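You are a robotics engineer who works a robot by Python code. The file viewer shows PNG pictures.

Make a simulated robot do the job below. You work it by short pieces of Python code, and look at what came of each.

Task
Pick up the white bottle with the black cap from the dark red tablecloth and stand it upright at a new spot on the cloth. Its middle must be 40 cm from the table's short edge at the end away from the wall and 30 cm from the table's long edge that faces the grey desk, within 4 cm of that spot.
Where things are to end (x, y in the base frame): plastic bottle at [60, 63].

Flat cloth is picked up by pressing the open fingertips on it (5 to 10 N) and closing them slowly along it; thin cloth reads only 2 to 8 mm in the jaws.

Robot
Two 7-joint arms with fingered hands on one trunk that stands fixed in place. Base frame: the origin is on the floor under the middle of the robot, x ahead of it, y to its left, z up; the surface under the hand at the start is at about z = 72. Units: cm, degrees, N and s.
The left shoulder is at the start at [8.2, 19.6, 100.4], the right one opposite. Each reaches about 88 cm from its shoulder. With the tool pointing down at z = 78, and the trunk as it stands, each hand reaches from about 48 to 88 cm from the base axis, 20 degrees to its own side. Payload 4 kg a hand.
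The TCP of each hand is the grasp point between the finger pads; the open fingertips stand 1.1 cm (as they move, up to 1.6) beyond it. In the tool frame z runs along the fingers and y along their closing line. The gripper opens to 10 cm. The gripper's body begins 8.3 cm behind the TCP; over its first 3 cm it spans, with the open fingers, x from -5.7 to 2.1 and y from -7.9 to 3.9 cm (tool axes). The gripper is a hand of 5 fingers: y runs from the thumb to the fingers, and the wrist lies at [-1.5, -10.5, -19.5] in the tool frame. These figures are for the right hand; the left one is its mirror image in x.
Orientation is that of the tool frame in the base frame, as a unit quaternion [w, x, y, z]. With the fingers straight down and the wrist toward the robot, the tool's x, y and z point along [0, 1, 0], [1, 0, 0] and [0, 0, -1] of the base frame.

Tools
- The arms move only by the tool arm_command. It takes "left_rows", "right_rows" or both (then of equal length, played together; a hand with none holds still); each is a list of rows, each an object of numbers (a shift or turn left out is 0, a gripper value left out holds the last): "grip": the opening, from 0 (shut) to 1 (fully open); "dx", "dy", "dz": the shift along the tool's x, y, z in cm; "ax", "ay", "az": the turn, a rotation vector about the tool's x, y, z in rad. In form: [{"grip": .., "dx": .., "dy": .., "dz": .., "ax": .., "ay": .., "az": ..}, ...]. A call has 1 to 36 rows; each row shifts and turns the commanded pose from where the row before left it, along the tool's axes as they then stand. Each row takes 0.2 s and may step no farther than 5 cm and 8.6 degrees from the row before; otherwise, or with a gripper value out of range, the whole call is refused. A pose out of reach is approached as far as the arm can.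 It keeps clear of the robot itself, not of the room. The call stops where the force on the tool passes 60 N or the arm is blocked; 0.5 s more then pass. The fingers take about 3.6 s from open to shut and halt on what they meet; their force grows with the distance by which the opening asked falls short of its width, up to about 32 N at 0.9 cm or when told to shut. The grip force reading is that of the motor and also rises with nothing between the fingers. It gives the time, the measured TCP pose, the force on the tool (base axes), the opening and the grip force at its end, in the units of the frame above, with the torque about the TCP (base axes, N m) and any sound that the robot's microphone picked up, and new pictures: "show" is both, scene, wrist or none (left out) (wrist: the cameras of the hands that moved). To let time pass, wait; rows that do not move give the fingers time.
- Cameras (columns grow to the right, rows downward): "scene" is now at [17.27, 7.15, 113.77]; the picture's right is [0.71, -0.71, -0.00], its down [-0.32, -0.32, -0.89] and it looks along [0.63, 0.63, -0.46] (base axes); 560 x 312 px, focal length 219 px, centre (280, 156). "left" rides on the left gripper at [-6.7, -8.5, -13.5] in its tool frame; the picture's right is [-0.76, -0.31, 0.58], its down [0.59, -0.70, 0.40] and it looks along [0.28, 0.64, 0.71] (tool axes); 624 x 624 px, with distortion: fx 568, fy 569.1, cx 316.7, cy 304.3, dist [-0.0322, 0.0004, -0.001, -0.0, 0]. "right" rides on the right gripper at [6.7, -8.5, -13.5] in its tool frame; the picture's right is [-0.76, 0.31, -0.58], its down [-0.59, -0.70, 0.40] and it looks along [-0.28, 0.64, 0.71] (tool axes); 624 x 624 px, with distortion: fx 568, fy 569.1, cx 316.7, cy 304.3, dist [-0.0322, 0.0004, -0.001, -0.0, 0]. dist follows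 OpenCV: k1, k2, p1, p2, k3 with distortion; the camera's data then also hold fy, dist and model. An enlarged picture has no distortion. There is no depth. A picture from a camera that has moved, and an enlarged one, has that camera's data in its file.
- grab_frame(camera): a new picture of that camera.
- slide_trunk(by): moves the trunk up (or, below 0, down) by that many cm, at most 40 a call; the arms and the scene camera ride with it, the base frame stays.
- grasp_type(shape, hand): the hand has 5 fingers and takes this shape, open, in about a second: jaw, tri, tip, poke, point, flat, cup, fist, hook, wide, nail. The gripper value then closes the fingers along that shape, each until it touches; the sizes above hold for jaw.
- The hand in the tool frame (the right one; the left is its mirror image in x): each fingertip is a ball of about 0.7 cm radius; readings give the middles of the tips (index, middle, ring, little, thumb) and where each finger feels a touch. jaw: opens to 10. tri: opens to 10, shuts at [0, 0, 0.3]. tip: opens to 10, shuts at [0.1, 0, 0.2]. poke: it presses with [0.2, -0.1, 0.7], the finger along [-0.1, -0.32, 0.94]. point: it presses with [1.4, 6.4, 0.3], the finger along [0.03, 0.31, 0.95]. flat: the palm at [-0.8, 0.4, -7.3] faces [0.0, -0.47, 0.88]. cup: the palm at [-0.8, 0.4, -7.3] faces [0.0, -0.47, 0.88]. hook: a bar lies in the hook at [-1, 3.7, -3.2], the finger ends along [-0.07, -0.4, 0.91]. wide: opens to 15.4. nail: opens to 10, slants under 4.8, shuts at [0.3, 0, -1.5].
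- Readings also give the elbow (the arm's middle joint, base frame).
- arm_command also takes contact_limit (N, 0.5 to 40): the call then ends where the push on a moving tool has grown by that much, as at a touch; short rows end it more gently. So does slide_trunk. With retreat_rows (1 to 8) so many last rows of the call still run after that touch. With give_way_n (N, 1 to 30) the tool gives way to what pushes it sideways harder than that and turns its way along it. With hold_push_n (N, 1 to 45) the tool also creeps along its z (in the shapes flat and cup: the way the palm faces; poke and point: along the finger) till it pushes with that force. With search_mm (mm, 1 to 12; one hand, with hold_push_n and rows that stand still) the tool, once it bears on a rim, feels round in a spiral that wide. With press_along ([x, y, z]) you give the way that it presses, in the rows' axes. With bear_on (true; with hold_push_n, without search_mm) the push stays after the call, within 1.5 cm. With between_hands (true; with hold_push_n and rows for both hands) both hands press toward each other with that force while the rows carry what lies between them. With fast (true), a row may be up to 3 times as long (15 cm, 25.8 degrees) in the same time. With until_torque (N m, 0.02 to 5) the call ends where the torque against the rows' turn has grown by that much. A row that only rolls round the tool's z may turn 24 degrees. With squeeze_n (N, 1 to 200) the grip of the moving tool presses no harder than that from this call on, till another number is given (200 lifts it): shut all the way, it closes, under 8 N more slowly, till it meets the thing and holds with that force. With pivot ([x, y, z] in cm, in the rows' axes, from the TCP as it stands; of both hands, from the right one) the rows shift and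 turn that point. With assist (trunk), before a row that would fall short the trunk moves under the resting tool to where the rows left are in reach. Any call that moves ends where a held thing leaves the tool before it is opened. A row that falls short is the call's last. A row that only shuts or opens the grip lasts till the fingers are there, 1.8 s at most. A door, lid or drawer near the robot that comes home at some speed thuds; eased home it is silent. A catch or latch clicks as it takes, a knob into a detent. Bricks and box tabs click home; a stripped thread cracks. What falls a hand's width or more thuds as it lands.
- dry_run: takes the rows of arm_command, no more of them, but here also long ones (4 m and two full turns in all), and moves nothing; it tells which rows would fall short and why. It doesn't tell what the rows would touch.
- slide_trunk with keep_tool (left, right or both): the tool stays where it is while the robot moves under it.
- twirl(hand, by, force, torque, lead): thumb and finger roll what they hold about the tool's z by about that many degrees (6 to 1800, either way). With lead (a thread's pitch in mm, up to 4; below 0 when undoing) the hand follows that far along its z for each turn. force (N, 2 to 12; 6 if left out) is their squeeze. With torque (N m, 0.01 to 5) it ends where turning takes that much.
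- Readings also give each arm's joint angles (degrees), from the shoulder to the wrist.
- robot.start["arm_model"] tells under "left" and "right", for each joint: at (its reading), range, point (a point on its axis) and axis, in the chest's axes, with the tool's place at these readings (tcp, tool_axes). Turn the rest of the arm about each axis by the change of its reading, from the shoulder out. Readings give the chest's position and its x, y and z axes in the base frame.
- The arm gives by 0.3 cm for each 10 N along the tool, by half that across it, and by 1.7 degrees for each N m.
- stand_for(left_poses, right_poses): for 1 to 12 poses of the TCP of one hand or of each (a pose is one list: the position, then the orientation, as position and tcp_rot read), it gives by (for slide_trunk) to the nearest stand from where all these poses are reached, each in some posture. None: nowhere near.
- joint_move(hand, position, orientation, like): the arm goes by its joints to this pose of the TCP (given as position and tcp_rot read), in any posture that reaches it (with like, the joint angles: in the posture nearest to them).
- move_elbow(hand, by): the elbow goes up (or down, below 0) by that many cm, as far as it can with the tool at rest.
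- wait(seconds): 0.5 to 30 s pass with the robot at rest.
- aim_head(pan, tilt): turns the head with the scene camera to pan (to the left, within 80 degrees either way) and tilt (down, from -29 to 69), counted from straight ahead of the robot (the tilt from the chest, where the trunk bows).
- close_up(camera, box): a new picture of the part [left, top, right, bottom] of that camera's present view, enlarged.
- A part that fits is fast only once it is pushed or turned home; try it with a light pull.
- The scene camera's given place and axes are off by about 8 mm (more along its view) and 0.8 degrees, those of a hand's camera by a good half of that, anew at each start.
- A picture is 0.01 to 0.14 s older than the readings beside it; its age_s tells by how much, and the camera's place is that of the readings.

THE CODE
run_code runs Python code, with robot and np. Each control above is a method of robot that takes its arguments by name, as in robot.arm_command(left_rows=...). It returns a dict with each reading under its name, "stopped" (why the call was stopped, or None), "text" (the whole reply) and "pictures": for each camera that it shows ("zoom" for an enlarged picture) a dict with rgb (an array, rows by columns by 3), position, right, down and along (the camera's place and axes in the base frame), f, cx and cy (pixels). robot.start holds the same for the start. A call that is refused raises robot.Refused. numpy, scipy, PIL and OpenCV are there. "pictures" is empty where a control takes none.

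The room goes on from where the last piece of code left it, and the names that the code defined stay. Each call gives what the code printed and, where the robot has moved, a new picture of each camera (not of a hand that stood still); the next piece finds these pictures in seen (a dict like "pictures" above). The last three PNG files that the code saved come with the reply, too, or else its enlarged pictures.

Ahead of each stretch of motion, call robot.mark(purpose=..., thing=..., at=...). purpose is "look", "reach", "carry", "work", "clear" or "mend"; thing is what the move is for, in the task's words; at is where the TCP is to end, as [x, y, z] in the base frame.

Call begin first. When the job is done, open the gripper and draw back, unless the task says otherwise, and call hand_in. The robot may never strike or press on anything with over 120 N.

Request:
begin()

```text
The code runs in /workdir/runs/start0.
time: 0.0
left_position: [37.88, 40.53, 98.14]
left_tcp_rot: [0.0, 0.707, 0.707, 0.0]
left_ft_force: [-0.2, -0.5, 0.5]
left_ft_torque: [0.04, 0.0, 0.0]
left_grip_width: 9.99
left_grasp_force: 0.0
left_shape: jaw
left_fingertips: [[-0.58, 5.49, -0.01], [1.1, 5.67, 0.4], [2.77, 5.74, 0.03], [4.24, 5.26, -2.08], [-0.09, -5.77, 0.27]]
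left_joint angles: [8.0, 75.4, 52.9, 128.9, 88.1, -105.3, 27.8]
left_elbow: [9.55, 53.48, 93.98]
right_position: [58.68, 3.24, 110.75]
right_tcp_rot: [0.0, 0.706, 0.708, 0.0]
right_ft_force: [-0.3, -0.1, -0.4]
right_ft_torque: [-0.02, -0.01, 0.0]
right_grip_width: 9.99
right_grasp_force: 0.0
right_shape: jaw
right_fingertips: [[0.54, 5.45, 0.0], [-1.12, 5.64, 0.32], [-2.77, 5.68, 0.08], [-4.27, 5.33, -2.13], [-0.03, -5.76, 0.24]]
right_joint angles: [115.4, 8.0, -54.0, 81.1, 58.7, -115.2, 58.2]
right_elbow: [41.38, -21.76, 110.03]
trunk travel left (down, up): [-20.5, 54.2]
chest position: [6.37, 0.02, 100.76]
chest axes: [[0.9777, 0.0005, -0.2102], [-0.0006, 1.0, -0.0002], [0.2102, 0.0003, 0.9777]]
head pan, tilt: [45.0, 27.2]
at 0 s; pictures: scene, right, left
```

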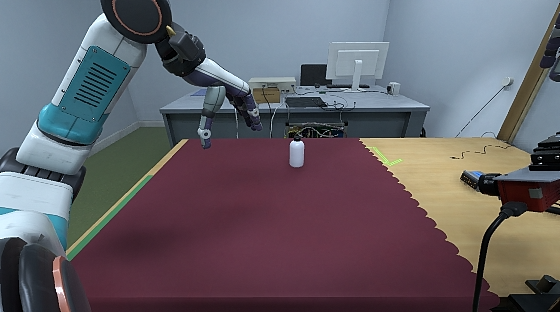

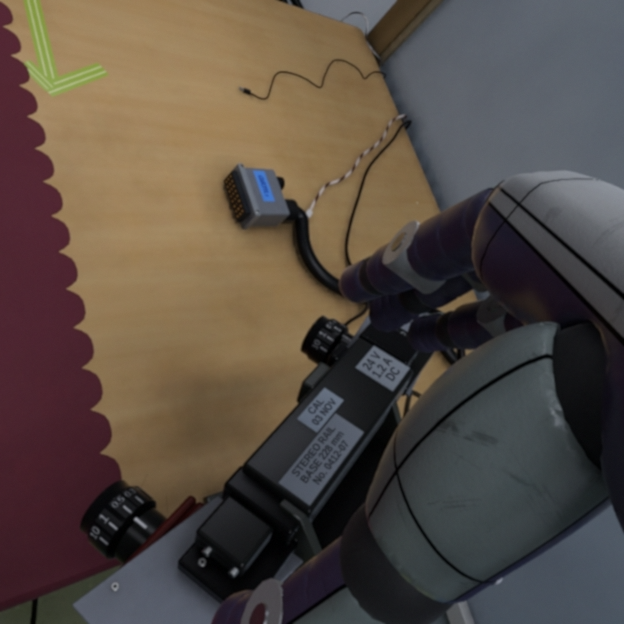

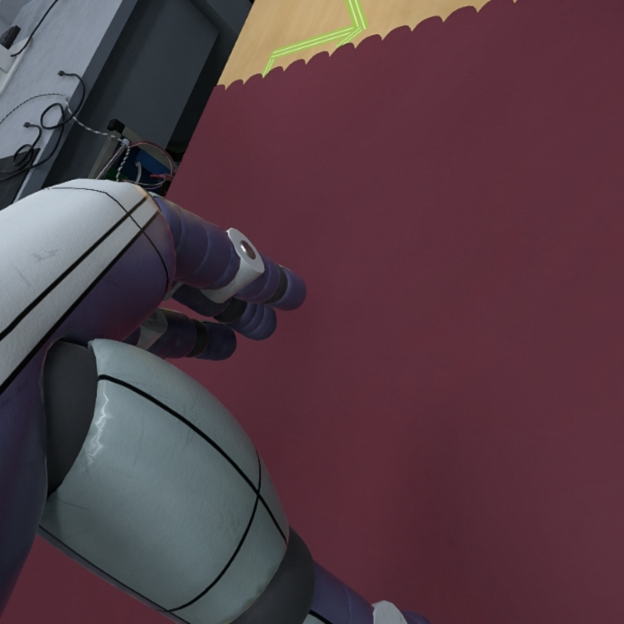

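```python
import json
from PIL import Image
s=robot.start
print(s.keys())
p=s['pictures']['scene']
print({k:v for k,v in p.items() if k!='rgb'})
print(s['arm_model'])
z=robot.close_up(camera='scene',box=[266,124,326,176])
print(z['text'])
Z=z['pictures']['zoom']
print({k:v for k,v in Z.items() if k!='rgb'},Z['rgb'].shape)
z2=robot.close_up(camera='scene',box=[40,100,320,312])
z3=robot.close_up(camera='scene',box=[280,100,560,312])
```

```text
dict_keys(['stopped', 'text', 'time', 'left_position', 'left_tcp_rot', 'left_ft_force', 'left_ft_torque', 'left_grip_width', 'left_grasp_force', 'left_shape', 'left_fingertips', 'left_joint angles', 'left_elbow', 'right_position', 'right_tcp_rot', 'right_ft_force', 'right_ft_torque', 'right_grip_width', 'right_grasp_force', 'right_shape', 'right_fingertips', 'right_joint angles', 'right_elbow', 'trunk travel left (down, up)', 'chest position', 'chest axes', 'head pan, tilt', 'pictures', 'arm_model'])
{'position': array([ 17.27,   7.15, 113.77]), 'right': array([ 7.074e-01, -7.068e-01, -2.000e-04]), 'down': array([-0.3233, -0.3233, -0.8894]), 'along': array([ 0.6286,  0.6292, -0.4572]), 'f': 219.3, 'cx': 280.0, 'cy': 156.0, 'age_s': 0.026}
{'left': {'at': [7.97, 75.35, 52.93, 128.87, 88.07, -105.27, 27.83], 'range': [[-66.0, 170.0], [-23.0, 147.0], [-147.0, 147.0], [2.0, 144.0], [-164.0, 164.0], [-115.0, 115.0], [-172.0, 172.0]], 'point': [[1.95, 12.5, 0.03], [1.95, 19.6, 0.03], [2.31, 29.56, -2.55], [4.65, 53.42, -5.98], [9.3, 51.53, 3.33], [17.04, 41.84, 20.94], [21.2, 41.84, 17.34]], 'axis': [[0.0, -1.0, -0.0002], [0.9903, 0.0, 0.139], [-0.0351, -0.9675, 0.2503], [0.8712, -0.1523, -0.4666], [-0.3591, 0.4502, -0.8175], [-0.305, -0.8845, -0.3531], [-0.7563, -0.0004, 0.6542]], 'slides': [False, False, False, False, False, False, False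], 'tcp': [31.42, 40.34, 4.09], 'tool_axes': [[-0.0004, 1.0, 0.0001], [0.9776, 0.0004, 0.2103], [0.2103, 0.0002, -0.9776]]}, 'right': {'at': [115.39, 8.0, -53.98, 81.08, 58.71, -115.17, 58.24], 'range': [[-66.0, 170.0], [-23.0, 147.0], [-147.0, 147.0], [2.0, 144.0], [-164.0, 164.0], [-115.0, 115.0], [-172.0, 172.0]], 'point': [[1.95, -12.54, 0.02], [1.95, -19.64, 0.02], [11.16, -21.07, 4.4], [32.19, -21.98, 16.37], [34.84, -14.97, 23.85], [34.62, 1.61, 37.6], [38.78, 1.61, 34.0]], 'axis': [[0.0, -1.0, -0.0002], [0.4292, 0.0002, -0.9032], [0.8944, -0.1392, 0.425], [-0.4211, -0.5825, 0.6953], [-0.0103, 0.7695, 0.6385], [0.5564, -0.5262, 0.6431], [0.7564, 0.0003, -0.6541]], 'slides': [False, False, False, False, False, False, False], 'tcp': [49.01, 3.11, 20.76], 'tool_axes': [[-0.0004, 1.0, 0.0], [0.9776, 0.0004, 0.2104], [0.2104, 0.0001, -0.9776]]}}
6.00 times; it has an f, cx and cy of its own
{'position': array([ 17.27,   7.15, 113.77]), 'right': array([ 7.074e-01, -7.068e-01, -2.000e-04]), 'down': array([-0.3233, -0.3233, -0.8894]), 'along': array([ 0.6286,  0.6292, -0.4572]), 'f': 1315.5, 'cx': 184.0, 'cy': 192.0, 'age_s': 0.026} (312, 560, 3)
at 0 s; pictures: 002_zoom.png, 003_zoom.png, 004_zoom.png
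```

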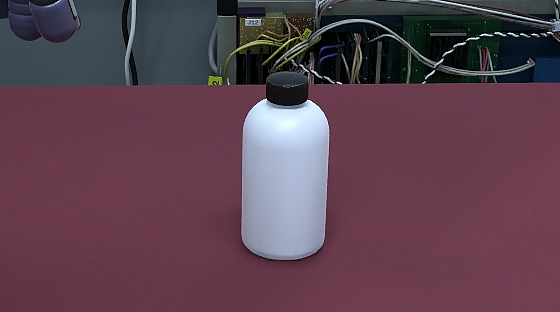

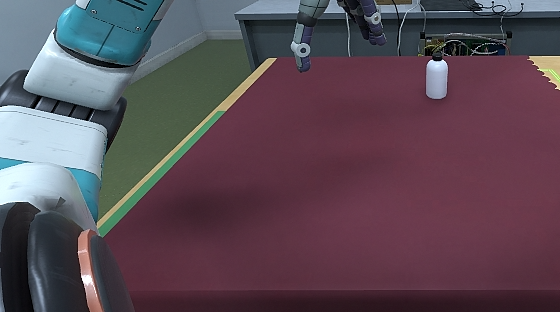

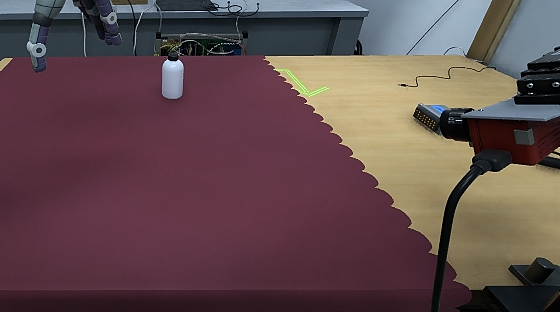

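```python
def ray(P,u,v):
    d=P['along']+P['right']*(u-P['cx'])/P['f']+P['down']*(v-P['cy'])/P.get('fy',P['f'])
    return d/np.linalg.norm(d)
def hit(P,u,v,z=72):
    d=ray(P,u,v); return P['position']+d*(z-P['position'][2])/d[2]
def proj(P,X):
    d=np.array(X)-P['position']; zz=d@P['along']
    return np.array([P['cx']+P['f']*(d@P['right'])/zz,P['cy']+P.get('fy',P['f'])*(d@P['down'])/zz])
Z2=z2['pictures']['zoom'];Z3=z3['pictures']['zoom']
print('bottle front',hit(Z,283,260),'L',hit(Z,241,240),'R',hit(Z,325,243))
print('corner',hit(Z2,268,58),'edge',hit(Z2,97,224), hit(Z2,214,111))
print('far',hit(Z2,400,57),hit(Z3,265,56),hit(Z3,450,54))
print('near',hit(Z2,200,291),hit(Z2,500,291),hit(Z3,400,290))
print(proj(p,[60,63,72]))
for b in ([150,120,220,170],[50,200,130,280],[220,265,320,312]):
    r=robot.close_up(camera='scene',box=b); print(r['text'], {k:v for k,v in r['pictures']['zoom'].items() if k in('f','cx','cy')})
```

```text
bottle front [72.48233098 53.57751058 72.        ] L [72.50040975 57.20445739 72.        ] R [76.04572919 53.1000919  72.        ]
corner [ 53.39349839 110.99749296  72.        ] edge [ 7.21276204 65.19962746 72.        ] [30.18412317 87.77762513 72.        ]
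far [84.96754735 80.63286669 72.        ] [116.31446955  50.51226755  72.        ] [162.62742443   6.70624204  72.        ]
near [15.43492877 42.96099228 72.        ] [42.04838549 16.36398796 72.        ] [56.75672342  1.83697164 72.        ]
[255.01592795 170.2759837 ]
6.24 times; it has an f, cx and cy of its own {'f': 1368.2, 'cx': 872.8, 'cy': 224.6}
3.90 times; it has an f, cx and cy of its own {'f': 855.1, 'cx': 1021.0, 'cy': -171.6}
5.60 times; it has an f, cx and cy of its own {'f': 1227.8, 'cx': 336.0, 'cy': -561.6}
at 0 s; pictures: 005_zoom.png, 006_zoom.png, 007_zoom.png
```

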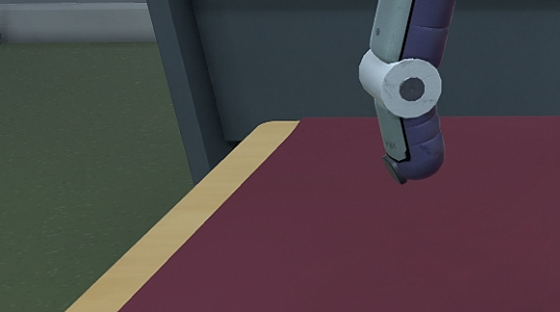

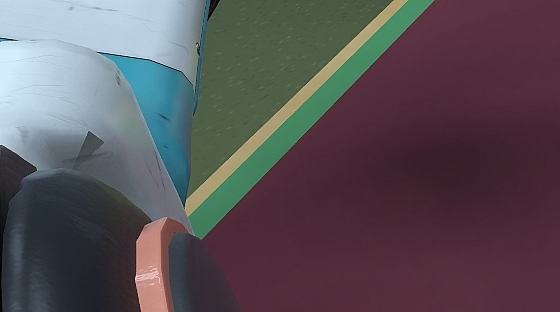

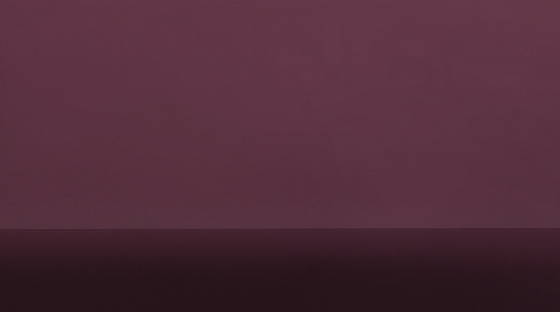

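```python
from scipy.spatial.transform import Rotation as R, Slerp
def tri(obs):
    A=np.zeros((3,3));b=np.zeros(3)
    for o,d in obs:
        M=np.eye(3)-np.outer(d,d);A+=M;b+=M@o
    X=np.linalg.solve(A,b)
    return X,[np.linalg.norm(np.cross(X-o,d)) for o,d in obs]
import cv2
def rayd(P,u,v):
    if 'dist' in P:
        K=np.array([[P['f'],0,P['cx']],[0,P['fy'],P['cy']],[0,0,1]])
        x,y=cv2.undistortPoints(np.array([[[u,v]]],float),K,np.array(P['dist'],float))[0,0]
        d=P['along']+P['right']*x+P['down']*y
        return d/np.linalg.norm(d)
    return ray(P,u,v)
def hitd(P,u,v,z=72):
    d=rayd(P,u,v); return P['position']+d*(z-P['position'][2])/d[2]
PL=s['pictures']['left'];PR=s['pictures']['right']
print('arrow',hitd(PL,361,33),hitd(PR,52,88),hit(Z3,308,95))
print(tri([(PL['position'],rayd(PL,361,33)),(PR['position'],rayd(PR,52,88)),(Z3['position'],ray(Z3,308,95))]))
for uv in [(218,85),(170,190),(253,0)]:
    h=hitd(PL,*uv);print('far edge',h,(h[0]+h[1])*.7071)
B=np.array([74.5,55.3,72])
for h in [0,2,4,6,8,9,10,11,12,13]: print(h,proj(Z,B+[0,0,h]))
print('dia',87/Z['f']*((B+[0,0,8]-Z['position'])@Z['along']),'cap',43/Z['f']*((B+[0,0,12]-Z['position'])@Z['along']))
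def ori(psi,th):
    a,t=np.radians([psi,th])
    zz=np.array([np.cos(a)*np.cos(t),np.sin(a)*np.cos(t),-np.sin(t)]); y=np.array([-np.sin(a),np.cos(a),0])
    return R.from_matrix(np.c_[np.cross(y,zz),y,zz])
def q2R(q): return R.from_quat([q[1],q[2],q[3],q[0]])
def R2q(r): q=r.as_quat(); return [q[3],q[0],q[1],q[2]]
def rows_from(poses,grip=None):
    rows=[]
    for (p0,r0),(p1,r1) in zip(poses[:-1],poses[1:]):
        d=r0.inv().apply(p1-p0);a=(r0.inv()*r1).as_rotvec()
        row=dict(zip(['dx','dy','dz','ax','ay','az'],map(float,[*d,*a])))
        if grip is not None: row['grip']=grip
        rows.append(row)
    return rows
p0=np.array(s['left_position']);r0=q2R(s['left_tcp_rot'])
def line(p0,r0,p1,r1,n):
    sl=Slerp([0,1],R.concatenate([r0,r1]))
    t=np.linspace(0,1,n+1);t=t*t*(3-2*t)
    return [(p0+(p1-p0)*k,sl(k)) for k in t]
for psi,th in [(-15,35),(0,30),(-25,45)]:
    rg=ori(psi,th);G=B+[0,0,7];pre=G-rg.apply([0,0,11])
    T=np.array([60,63,79.])
    poses=line(p0,r0,pre,rg,18)+line(pre,rg,G,rg,4)[1:]+line(G,rg,T,rg,6)[1:]
    d=robot.dry_run(left_rows=rows_from(poses))
    print(psi,th,np.degrees((r0.inv()*rg).magnitude()),pre,d['text'])
```

```text
arrow [95.61877227 29.64411447 72.        ] [98.2192248  28.93408666 72.        ] [99.35693439 29.72449243 72.        ]
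(array([98.63400991, 29.42237058, 71.36180382]), [np.float64(0.9950302402718303), np.float64(0.30622482277433133), np.float64(0.9206738025909874)])
far edge [112.44769319  49.83478774  72.        ] 114.74994226703282
far edge [99.55132402 63.0980033  72.        ] 115.00933934856124
far edge [125.27346416  38.39887388  72.        ] 115.7327102287318
0 [283.55373628 239.47566778]
2 [284.62539852 212.28204199]
4 [285.72052108 184.49310643]
6 [286.83988285 156.08909642]
8 [287.98429759 127.04936253]
9 [288.56616415 112.28439202]
10 [289.15461592  97.35232055]
11 [289.74976533  82.25029527]
12 [290.35172737  66.97539799]
13 [290.96061971  51.52464335]
dia 5.403880633979475 cap 2.611105196503231
-15 35 90.54867314271002 [65.79635873 57.63213365 85.3093408 ] every row is in reach
left fingertips at the last pose, as now bent (base frame): [[61.8, 68.1, 79.5], [61.2, 68.4, 77.9], [60.0, 68.9, 76.7], [57.3, 69.0, 76.7], [58.7, 57.2, 78.9]]
0 30 104.47751218592994 [64.97372056 55.3        84.5       ] every row is in reach
left fingertips at the last pose, as now bent (base frame): [[60.3, 68.3, 79.6], [59.8, 68.5, 77.9], [58.6, 68.6, 76.6], [56.0, 68.1, 76.4], [60.3, 57.0, 78.9]]
-25 45 77.62667248427536 [67.4505798  58.58719863 86.77817459] every row is in reach
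left fingertips at the last pose, as now bent (base frame): [[62.7, 67.6, 79.5], [62.0, 68.2, 78.0], [60.7, 68.9, 77.1], [58.2, 69.6, 77.5], [57.8, 57.5, 78.8]]
at 0 s; pictures: scene
```

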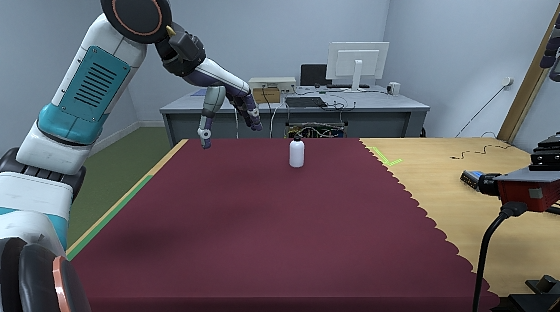

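```python
rg=ori(-15,35);G=np.array([74.4,55.3,78.]);zax=rg.apply([0,0,1]);pre=G-11*zax
def bez(pts,r0,r1,n):
    sl=Slerp([0,1],R.concatenate([r0,r1]))
    t=np.linspace(0,1,n+1);t=t*t*(3-2*t);out=[]
    for k in t:
        q=[np.array(a,float) for a in pts]
        while len(q)>1: q=[a+(b-a)*k for a,b in zip(q[:-1],q[1:])]
        out.append((q[0],sl(k)))
    return out
rows=rows_from(bez([p0,pre-10*zax,pre],r0,rg,18),grip=1.0)
d=robot.dry_run(left_rows=rows);print(d['text'])
if 'every row is in reach' in d['text']:
    robot.mark(purpose='reach',thing='white bottle with the black cap',at=list(map(float,pre)))
    o=robot.arm_command(left_rows=rows);print(o['text'])
```

```text
every row is in reach
left fingertips at the last pose, as now bent (base frame): [[67.5, 62.7, 84.8], [66.9, 63.0, 83.2], [65.7, 63.5, 82.1], [63.0, 63.6, 82.0], [64.5, 51.8, 84.2]]
time: 4.5
left_position: [65.66, 57.36, 84.38]
left_tcp_rot: [0.457, 0.117, 0.88, -0.06]
left_ft_force: [-0.3, 0.4, -0.2]
left_ft_torque: [0.01, -0.04, 0.04]
left_grip_width: 9.99
left_grasp_force: 0.0
left_shape: jaw
left_fingertips: [[-0.58, 5.49, -0.01], [1.1, 5.67, 0.4], [2.77, 5.74, 0.03], [4.24, 5.26, -2.08], [-0.09, -5.77, 0.27]]
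left_joint angles: [30.9, 52.5, 8.5, 91.7, 26.7, -58.2, 91.6]
left_elbow: [17.59, 47.02, 81.76]
right_position: [58.68, 3.11, 110.68]
right_tcp_rot: [0.0, 0.706, 0.708, 0.0]
right_ft_force: [0.0, 0.3, -0.1]
right_ft_torque: [0.03, -0.01, 0.01]
right_grip_width: 9.99
right_grasp_force: 0.1
right_shape: jaw
right_fingertips: [[0.54, 5.45, 0.0], [-1.12, 5.64, 0.32], [-2.77, 5.68, 0.08], [-4.27, 5.33, -2.13], [-0.03, -5.76, 0.24]]
right_joint angles: [115.4, 8.0, -53.9, 81.1, 58.7, -115.2, 58.2]
right_elbow: [41.07, -22.0, 110.1]
left joints allow a turn about the tool's z of: [130.0, -120.0]
trunk travel left (down, up): [-20.5, 54.2]
chest position: [6.39, 0.02, 100.72]
chest axes: [[0.9776, -0.0002, -0.2107], [0.0002, 1.0, -0.0002], [0.2107, 0.0001, 0.9776]]
head pan, tilt: [45.0, 27.2]
at 4 s; pictures: scene, left
```

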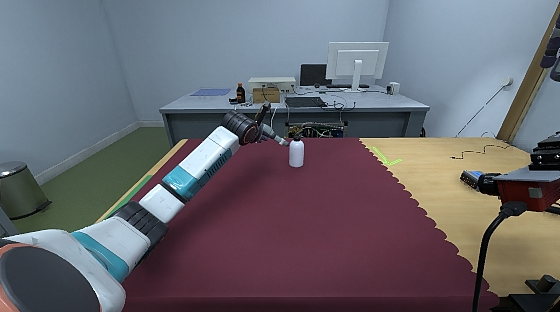

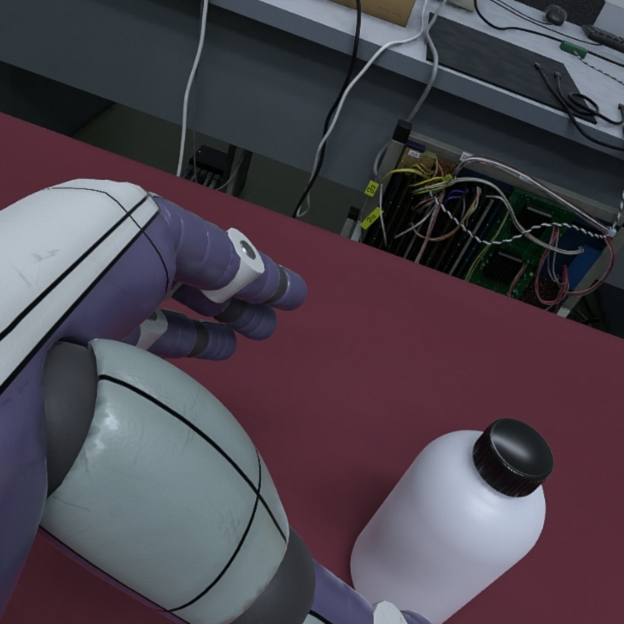

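```python
L1=seen['left'];print({k:v for k,v in L1.items() if k!='rgb'})
print(tri([(L1['position'],rayd(L1,521,448)),(Z['position'],ray(Z,288,78))]))
for zz in (82.5,83,83.3,84): print(hitd(L1,521,448,zz),hit(Z,288,78,zz))
for uv in [(0,112),(300,219),(623,340)]:
    h=hitd(L1,*uv);print('far edge',h,(h[0]+h[1])*.7071)
# silhouette tangent headings
def hd(d): return np.degrees(np.arctan2(d[1],d[0]))
print([hd(rayd(L1,*uv)) for uv in [(360,535),(410,467),(450,617),(520,560)]])
print([hd(ray(Z,*uv)) for uv in [(241.5,230),(243,140),(325,235),(329.5,140)]])
def projd(P,X):
    d=np.atleast_2d(X)-P['position'];c=np.c_[d@P['right'],d@P['down'],d@P['along']]
    K=np.array([[P['f'],0,P['cx']],[0,P.get('fy',P['f']),P['cy']],[0,0,1]])
    return cv2.projectPoints(c,np.zeros(3),np.zeros(3),K,np.array(P.get('dist',[0]*5),float))[0][:,0]
pc=np.array(o['left_position']);rc=q2R(o['left_tcp_rot'])
tips=pc+rc.apply(o['left_fingertips']);print(projd(L1,tips))
zs=robot.close_up(camera='scene',box=[236,110,326,176])['pictures']['zoom'];print(projd(zs,tips))
zl=robot.close_up(camera='left',box=[330,384,570,624])['pictures']['zoom']
```

```text
{'position': array([56.57, 50.99, 97.5 ]), 'right': array([ 0.795, -0.533,  0.29 ]), 'down': array([-0.1942, -0.6762, -0.7106]), 'along': array([ 0.5748,  0.5086, -0.641 ]), 'f': 568.0, 'cx': 316.7, 'cy': 304.3, 'fy': 569.1, 'dist': array([-0.0322,  0.0004, -0.001 , -0.    ,  0.    ]), 'model': 'radial', 'age_s': 0.046}
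(array([71.96636812, 53.57201282, 84.29317351]), [np.float64(0.29052457289638345), np.float64(0.29052457289640843)])
[73.58987871 53.99366832 82.5       ] [75.88292699 56.6154935  82.5       ]
[73.02254942 53.89354605 83.        ] [74.94571997 55.8245518  83.        ]
[72.68215185 53.83347268 83.3       ] [74.38339576 55.34998679 83.3       ]
[71.88789084 53.69330149 84.        ] [73.07130594 54.24266842 84.        ]
far edge [65.28332599 98.23988372 72.        ] 115.62726159038922
far edge [83.83304825 80.37240742 72.        ] 116.10967770791645
far edge [104.61478463  59.45112194  72.        ] 116.0110025295979
[np.float64(19.008468409109007), np.float64(19.20717371219006), np.float64(0.45790795051237626), np.float64(0.5839535603099663)]
[np.float64(42.171877725128134), np.float64(42.19738890735264), np.float64(38.039810041629934), np.float64(38.07777815691876)]
[[282.30450547 277.24443585]
 [254.28689894 305.95758184]
 [215.16785692 326.7762427 ]
 [146.37615403 338.47722461]
 [401.70377876 614.63789244]]
[[225.86884262 107.43153002]
 [217.99252269 127.69033366]
 [203.39517013 144.32872593]
 [175.79889743 153.025134  ]
 [301.16708869 167.0367445 ]]
at 4 s; pictures: 015_zoom.png, 016_zoom.png
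```

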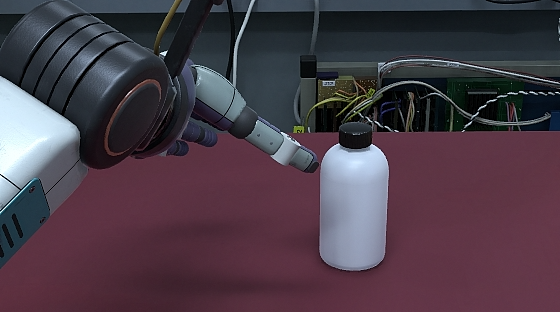

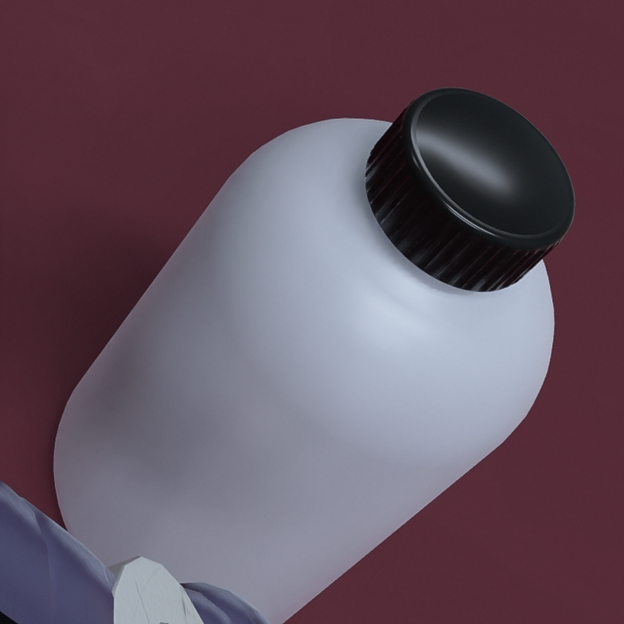

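```python
G=np.array([72.6,54.15,78.5])
pc=np.array(o['left_position']);rc=q2R(o['left_tcp_rot'])
rows=rows_from(bez([pc,G-6*zax,G],rg,rg,9),grip=1.0)
robot.mark(purpose='reach',thing='white bottle with the black cap',at=list(map(float,G)))
o=robot.arm_command(left_rows=rows,contact_limit=6);print(o['text'])
zs=robot.close_up(camera='scene',box=[250,122,336,176])['pictures']['zoom']
```

```text
time: 8.9
left_position: [72.75, 54.23, 78.45]
left_tcp_rot: [0.457, 0.117, 0.88, -0.061]
left_ft_force: [-0.1, 0.3, 0.1]
left_ft_torque: [-0.01, 0.02, -0.02]
left_grip_width: 9.99
left_grasp_force: 0.0
left_shape: jaw
left_fingertips: [[-0.58, 5.49, -0.01], [1.1, 5.67, 0.4], [2.77, 5.74, 0.03], [4.24, 5.26, -2.08], [-0.09, -5.77, 0.27]]
left_joint angles: [42.0, 42.7, -2.0, 78.1, 16.3, -51.0, 92.2]
left_elbow: [23.65, 42.83, 79.99]
right_position: [58.7, 3.12, 110.69]
right_tcp_rot: [0.0, 0.706, 0.708, 0.0]
right_ft_force: [-0.5, 0.1, 0.2]
right_ft_torque: [-0.02, -0.01, -0.03]
right_grip_width: 9.99
right_grasp_force: 0.0
right_shape: jaw
right_fingertips: [[0.54, 5.45, 0.0], [-1.12, 5.64, 0.32], [-2.77, 5.68, 0.08], [-4.27, 5.33, -2.13], [-0.03, -5.76, 0.24]]
right_joint angles: [115.3, 8.0, -53.9, 81.2, 58.6, -115.2, 58.2]
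right_elbow: [41.07, -22.0, 110.1]
left joints allow a turn about the tool's z of: [110.0, -90.0]
trunk travel left (down, up): [-20.5, 54.2]
chest position: [6.37, 0.02, 100.81]
chest axes: [[0.9777, 0.0003, -0.2098], [-0.0003, 1.0, -0.0002], [0.2098, 0.0002, 0.9777]]
head pan, tilt: [45.0, 27.2]
at 9 s; pictures: scene, left, 018_zoom.png
```

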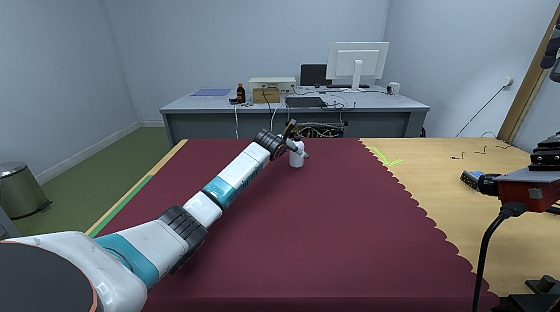

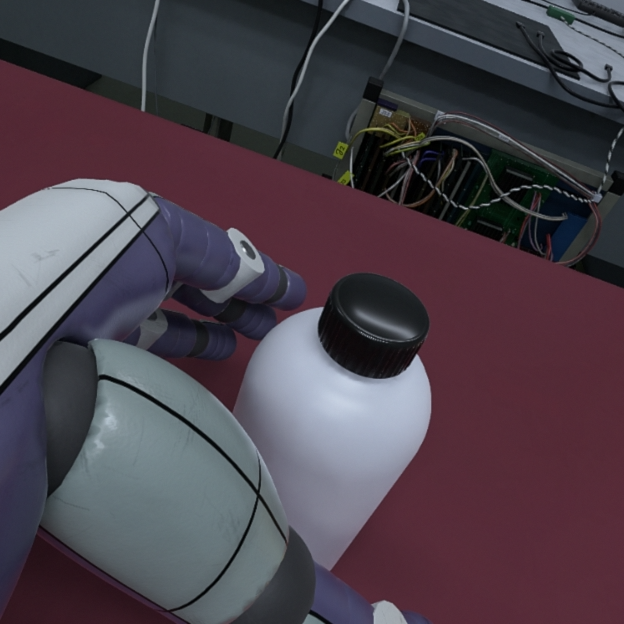

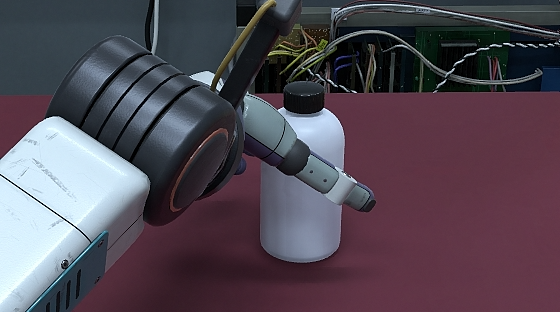

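```python
L2=seen['left']
X,e=tri([(L1['position'],rayd(L1,521,448)),(L2['position'],rayd(L2,381,308))]);print(X,e)
pc=np.array(o['left_position']);rc=q2R(o['left_tcp_rot'])
print(rc.inv().apply(np.array([X[0],X[1],pc[2]])-pc))
print(projd(zs,pc+rc.apply(o['left_fingertips'])))
print([hd(rayd(L2,*uv)) for uv in [(235,408),(245,378),(332,568),(410,460)]],L2['position'])
```

```text
[72.42514905 53.79022147 83.47505953] [np.float64(0.0386666601716987), np.float64(0.03866666017170444)]
[ 0.11436651 -0.50942459 -0.16229658]
[[257.23660159 130.94910858]
 [247.44016488 153.71811231]
 [230.67508378 172.79312375]
 [201.07315121 183.92921922]
 [355.19569062 206.19066733]]
[np.float64(47.43168307262784), np.float64(47.41141879989235), np.float64(19.541014903281877), np.float64(19.86021551491366)] [63.45 47.8  91.69]
at 9 s; pictures: none, as the robot has not moved
```

```python
o=robot.arm_command(left_rows=[{'grip':0.0},{'grip':0.0},{'grip':0.0}],squeeze_n=15);print(o['text'])
zs=robot.close_up(camera='scene',box=[250,122,336,176])['pictures']['zoom']
```

```text
time: 13.0
left_position: [72.65, 54.15, 78.54]
left_tcp_rot: [0.458, 0.118, 0.879, -0.06]
left_ft_force: [1.2, 0.3, 1.0]
left_mean force: [-0.06, -0.04, 0.18]
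left_ft_torque: [0.02, -0.02, -0.02]
left_grip_width: 4.01
left_grasp_force: 15.0
left_shape: jaw
left_fingertips: [[-0.63, 2.65, 0.39], [1.11, 2.55, 0.38], [2.73, 2.01, 0.04], [4.25, 2.04, -1.22], [0.01, -3.54, 0.27]]
left_touch: [[-0.5, 2.16, 0.21], [0.96, 2.2, 0.47], [2.63, 1.62, 0.26], -, [-0.02, -3.04, 0.42]]
left_joint angles: [41.9, 42.6, -1.9, 78.2, 16.2, -51.0, 92.2]
left_elbow: [23.65, 42.83, 79.99]
right_position: [58.66, 3.16, 110.7]
right_tcp_rot: [0.0, 0.706, 0.708, 0.0]
right_ft_force: [-0.1, -0.4, -0.5]
right_mean force: [-0.1, 0.04, -0.07]
right_ft_torque: [0.02, 0.03, 0.05]
right_grip_width: 9.99
right_grasp_force: 0.1
right_shape: jaw
right_fingertips: [[0.54, 5.45, 0.0], [-1.12, 5.64, 0.32], [-2.77, 5.68, 0.08], [-4.27, 5.33, -2.13], [-0.03, -5.76, 0.24]]
right_joint angles: [115.3, 8.0, -53.9, 81.2, 58.6, -115.2, 58.3]
right_elbow: [41.36, -22.02, 110.16]
left joints allow a turn about the tool's z of: [110.0, -90.0]
trunk travel left (down, up): [-20.5, 54.2]
chest position: [6.36, 0.01, 100.81]
chest axes: [[0.9778, 0.0002, -0.2096], [-0.0002, 1.0, -0.0001], [0.2096, 0.0001, 0.9778]]
head pan, tilt: [45.0, 27.2]
at 13 s; pictures: scene, left, 021_zoom.png
```

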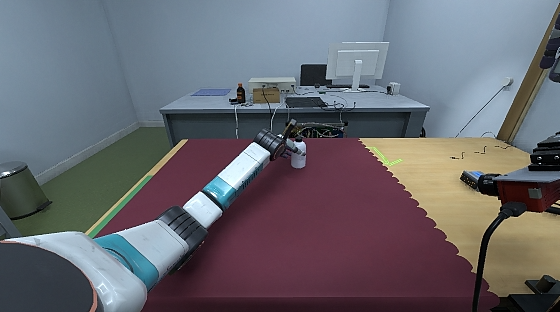

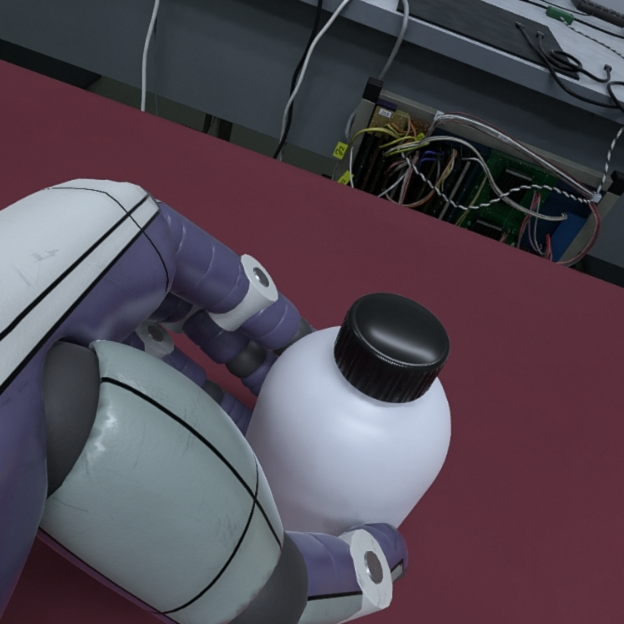

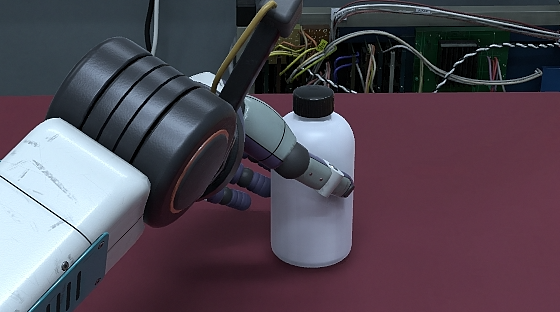

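```python
L3=seen['left'];print(hitd(L3,400,329,83.48))
pc=np.array(o['left_position'])
T=np.array([60.25,63.35,pc[2]])
rows=rows_from(bez([pc,pc+[0,0,10],T+[0,0,10],T+[0,0,2.5]],rg,rg,16))
d=robot.dry_run(left_rows=rows);print(d['text'])
if 'every row is in reach' in d['text']:
    robot.mark(purpose='carry',thing='white bottle with the black cap',at=list(map(float,T)))
    o=robot.arm_command(left_rows=rows);print(o['text'])
    zs=robot.close_up(camera='scene',box=[205,122,305,184])['pictures']['zoom']
```

```text
[72.11039594 52.84843496 83.48      ]
every row is in reach
left fingertips at the last pose, as now bent (base frame): [[61.6, 65.8, 81.2], [60.6, 66.0, 79.9], [59.2, 65.8, 78.7], [57.4, 66.3, 78.1], [59.6, 60.0, 80.8]]
time: 16.5
left_position: [60.31, 63.55, 80.85]
left_tcp_rot: [0.458, 0.118, 0.879, -0.061]
left_ft_force: [0.3, 0.3, -0.5]
left_ft_torque: [-0.01, 0.02, 0.02]
left_grip_width: 4.01
left_grasp_force: 15.0
left_shape: jaw
left_fingertips: [[-0.63, 2.65, 0.39], [1.11, 2.55, 0.38], [2.73, 2.01, 0.04], [4.25, 2.04, -1.22], [0.06, -3.39, 0.35]]
left_touch: [[-0.49, 2.16, 0.23], [1.02, 2.1, 0.47], [2.59, 1.63, 0.21], -, [-0.06, -3.04, 0.42]]
left_joint angles: [16.3, 54.0, 21.8, 89.3, 35.2, -50.1, 83.4]
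left_elbow: [12.58, 48.12, 81.5]
right_position: [58.67, 3.3, 110.78]
right_tcp_rot: [0.0, 0.706, 0.708, 0.0]
right_ft_force: [0.0, -0.6, -0.5]
right_ft_torque: [0.02, -0.04, -0.02]
right_grip_width: 9.99
right_grasp_force: 0.0
right_shape: jaw
right_fingertips: [[0.54, 5.45, 0.0], [-1.12, 5.64, 0.32], [-2.77, 5.68, 0.08], [-4.27, 5.33, -2.13], [-0.03, -5.76, 0.24]]
right_joint angles: [115.4, 7.9, -53.8, 81.0, 58.6, -115.3, 58.2]
right_elbow: [41.36, -22.02, 110.16]
left joints allow a turn about the tool's z of: [110.0, -120.0]
trunk travel left (down, up): [-20.5, 54.2]
chest position: [6.4, 0.02, 100.74]
chest axes: [[0.9776, -0.0002, -0.2104], [0.0001, 1.0, -0.0002], [0.2104, 0.0001, 0.9776]]
head pan, tilt: [45.0, 27.2]
at 17 s; pictures: scene, left, 025_zoom.png
```

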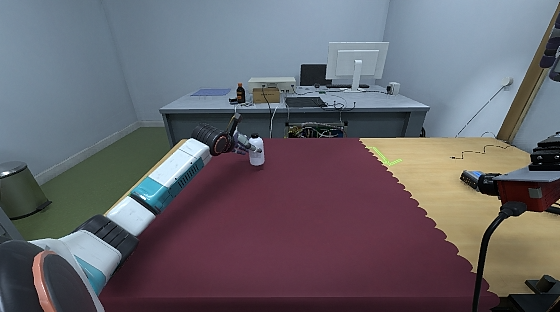

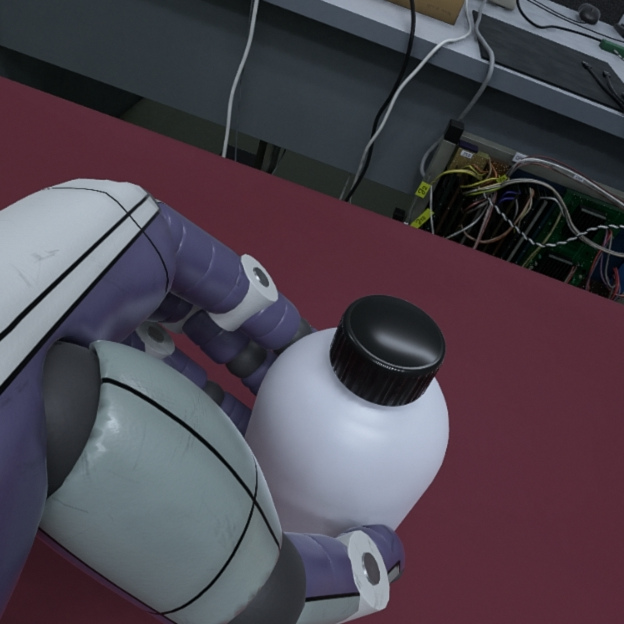

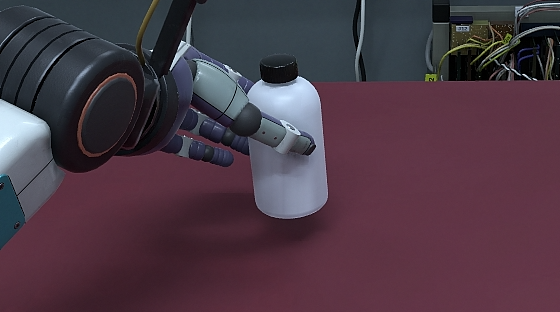

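```python
pc=np.array(o['left_position'])
rg2=ori(-15,37.4)
poses=[(pc,rg),(pc+[0,0,-0.6],ori(-15,36.2)),(pc+[0,0,-1.2],rg2)]+[(pc+[0,0,-dz],rg2) for dz in (1.6,1.9,2.1,2.3,2.45,2.6,2.75,2.9,3.05)]
o=robot.arm_command(left_rows=rows_from(poses),contact_limit=3);print(o['text'])
zs=robot.close_up(camera='scene',box=[205,122,305,184])['pictures']['zoom']
```

```text
time: 19.3
left_position: [60.17, 63.52, 78.61]
left_tcp_rot: [0.441, 0.119, 0.888, -0.059]
left_ft_force: [0.1, -0.2, 3.2]
left_ft_torque: [0.0, -0.04, 0.0]
left_grip_width: 4.01
left_grasp_force: 14.9
left_shape: jaw
left_fingertips: [[-0.63, 2.65, 0.39], [1.11, 2.55, 0.38], [2.81, 2.01, 0.04], [4.25, 2.04, -1.22], [0.02, -3.5, 0.28]]
left_touch: [[-0.51, 2.23, 0.16], [0.98, 2.09, 0.59], [2.54, 1.67, 0.27], -, [-0.08, -2.98, 0.4]]
left_joint angles: [16.1, 52.9, 20.4, 87.9, 33.8, -49.2, 82.5]
left_elbow: [12.5, 47.41, 80.6]
right_position: [58.64, 3.28, 110.79]
right_tcp_rot: [0.0, 0.706, 0.708, 0.0]
right_ft_force: [0.5, 0.6, 0.9]
right_ft_torque: [0.0, 0.0, -0.01]
right_grip_width: 9.99
right_grasp_force: 0.1
right_shape: jaw
right_fingertips: [[0.54, 5.45, 0.0], [-1.12, 5.64, 0.32], [-2.77, 5.68, 0.08], [-4.27, 5.33, -2.13], [-0.03, -5.76, 0.24]]
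right_joint angles: [115.3, 7.9, -53.8, 81.1, 58.6, -115.3, 58.1]
right_elbow: [41.36, -22.02, 110.16]
left joints allow a turn about the tool's z of: [110.0, -110.0]
trunk travel left (down, up): [-20.5, 54.2]
chest position: [6.37, 0.0, 100.75]
chest axes: [[0.9777, 0.0003, -0.2102], [-0.0003, 1.0, 0.0], [0.2102, 0.0, 0.9777]]
head pan, tilt: [45.0, 27.2]
stopped in row 11 (left hand): the force on the tool changed by as much as was asked; the commanded pose now lies on the row's line, as far along as the tool got
at 19 s; pictures: scene, left, 028_zoom.png
```

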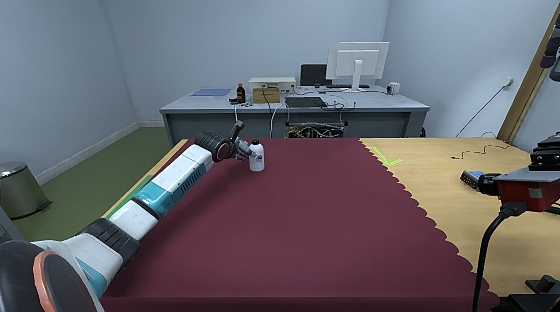

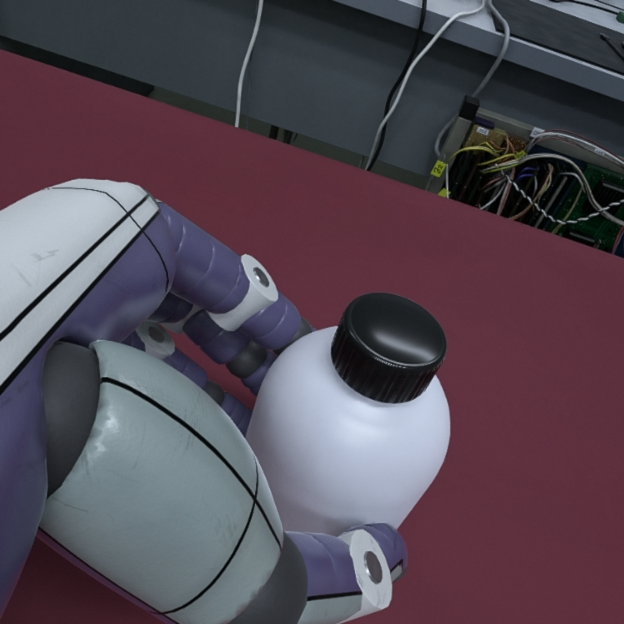

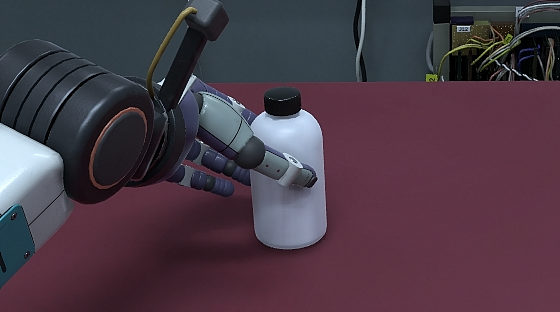

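```python
pc=np.array(o['left_position']);za=rg2.apply([0,0,1])
E=pc-14*za+[0,0,7]
robot.mark(purpose='clear',thing='white bottle with the black cap',at=list(map(float,E)))
o=robot.arm_command(left_rows=[{'grip':1.0}]);print(o['left_grip_width'],o['left_fingertips'],o.get('left_touch'),o['stopped'])
rows=rows_from(bez([pc,pc-9*za,E],rg2,rg2,10),grip=1.0)
d=robot.dry_run(left_rows=rows);print(d['text'])
if o['left_grip_width']>8.5 and 'every row is in reach' in d['text']:
    o=robot.arm_command(left_rows=rows);print(o['text'])
zs=robot.close_up(camera='scene',box=[205,122,305,184])['pictures']['zoom']
```

```text
10.0 [[-0.63, 5.51, 0.04], [1.11, 5.69, 0.4], [2.79, 5.69, 0.07], [4.37, 5.35, -2.07], [0.0, -5.79, 0.36]] None None
every row is in reach
left fingertips at the last pose, as now bent (base frame): [[51.3, 71.5, 94.4], [50.6, 71.9, 92.8], [49.4, 72.2, 91.6], [46.7, 72.5, 91.7], [48.2, 60.6, 93.7]]
time: 23.7
left_position: [49.41, 66.35, 93.81]
left_tcp_rot: [0.442, 0.118, 0.887, -0.059]
left_ft_force: [1.6, -0.8, -1.2]
left_ft_torque: [0.02, -0.01, 0.03]
left_grip_width: 10.0
left_grasp_force: 0.1
left_shape: jaw
left_fingertips: [[-0.63, 5.51, 0.04], [1.11, 5.69, 0.4], [2.79, 5.69, 0.07], [4.27, 5.28, -2.1], [0.0, -5.79, 0.36]]
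left_joint angles: [1.1, 60.6, 51.9, 100.7, 50.3, -69.1, 75.2]
left_elbow: [7.52, 50.6, 85.7]
right_position: [58.69, 3.27, 110.78]
right_tcp_rot: [0.0, 0.706, 0.708, 0.0]
right_ft_force: [-0.1, 0.2, 0.0]
right_ft_torque: [-0.01, -0.02, 0.01]
right_grip_width: 9.99
right_grasp_force: 0.0
right_shape: jaw
right_fingertips: [[0.54, 5.45, 0.0], [-1.12, 5.64, 0.32], [-2.77, 5.68, 0.08], [-4.27, 5.33, -2.13], [-0.03, -5.76, 0.24]]
right_joint angles: [115.3, 8.0, -53.8, 81.0, 58.5, -115.3, 58.1]
right_elbow: [41.36, -22.02, 110.16]
left joints allow a turn about the tool's z of: [140.0, -140.0]
trunk travel left (down, up): [-20.5, 54.2]
chest position: [6.33, 0.03, 100.76]
chest axes: [[0.9777, 0.0012, -0.2102], [-0.0013, 1.0, -0.0002], [0.2102, 0.0005, 0.9777]]
head pan, tilt: [45.0, 27.2]
at 24 s; pictures: scene, left, 033_zoom.png
```

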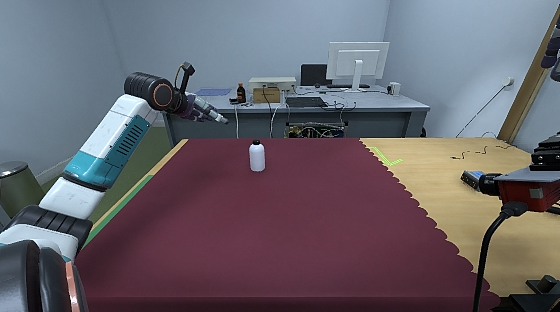

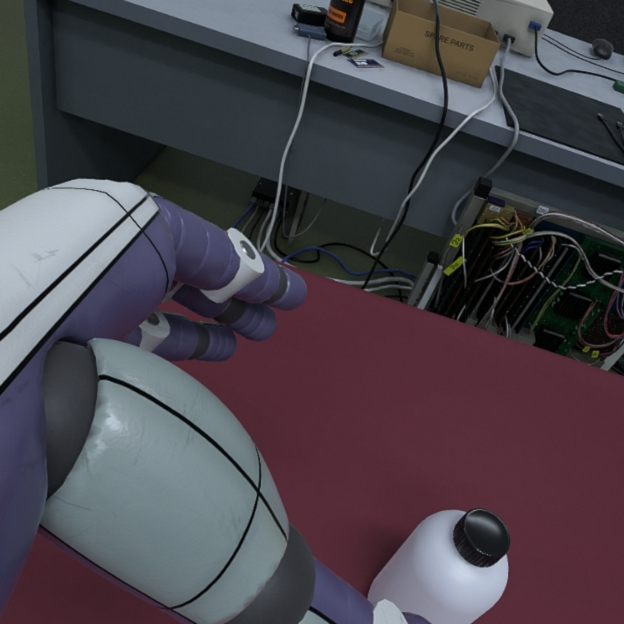

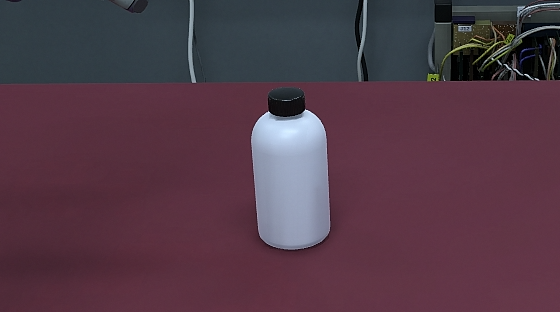

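```python
L4=seen['left']
X,e=tri([(L4['position'],rayd(L4,487,532)),(zs['position'],ray(zs,286,94))]);print(X,e)
Xh=hitd(L4,487,532,83.5);print(Xh)
def dl(P,a,b):
    t=(b-a)[:2];t/=np.linalg.norm(t);v=(P-a)[:2];return abs(t[0]*v[1]-t[1]*v[0])
Bs=hit(zs,294,230,72.5);print(Bs)
print('scene: short',dl(Bs,hit(Z2,268,58,72.5),hit(Z2,97,224,72.5)),'long',dl(Bs,hit(zs,10,84,72.5),hit(zs,550,81,72.5)))
print('hand: long',dl(Xh,hitd(L4,320,277,72.2),hitd(L4,620,376,72.2)))
```

```text
[60.15860202 61.99208072 83.95886016] [np.float64(0.2245551549443736), np.float64(0.22455515494436412)]
[60.25421129 62.08566069 83.5       ]
[61.30843536 63.0963788  72.5       ]
scene: short 39.0070987521568 long 28.390217088885525
hand: long 29.281915156318068
at 24 s; pictures: none, as the robot has not moved
```

Request:
hand_in()

```text
Handed in.
```

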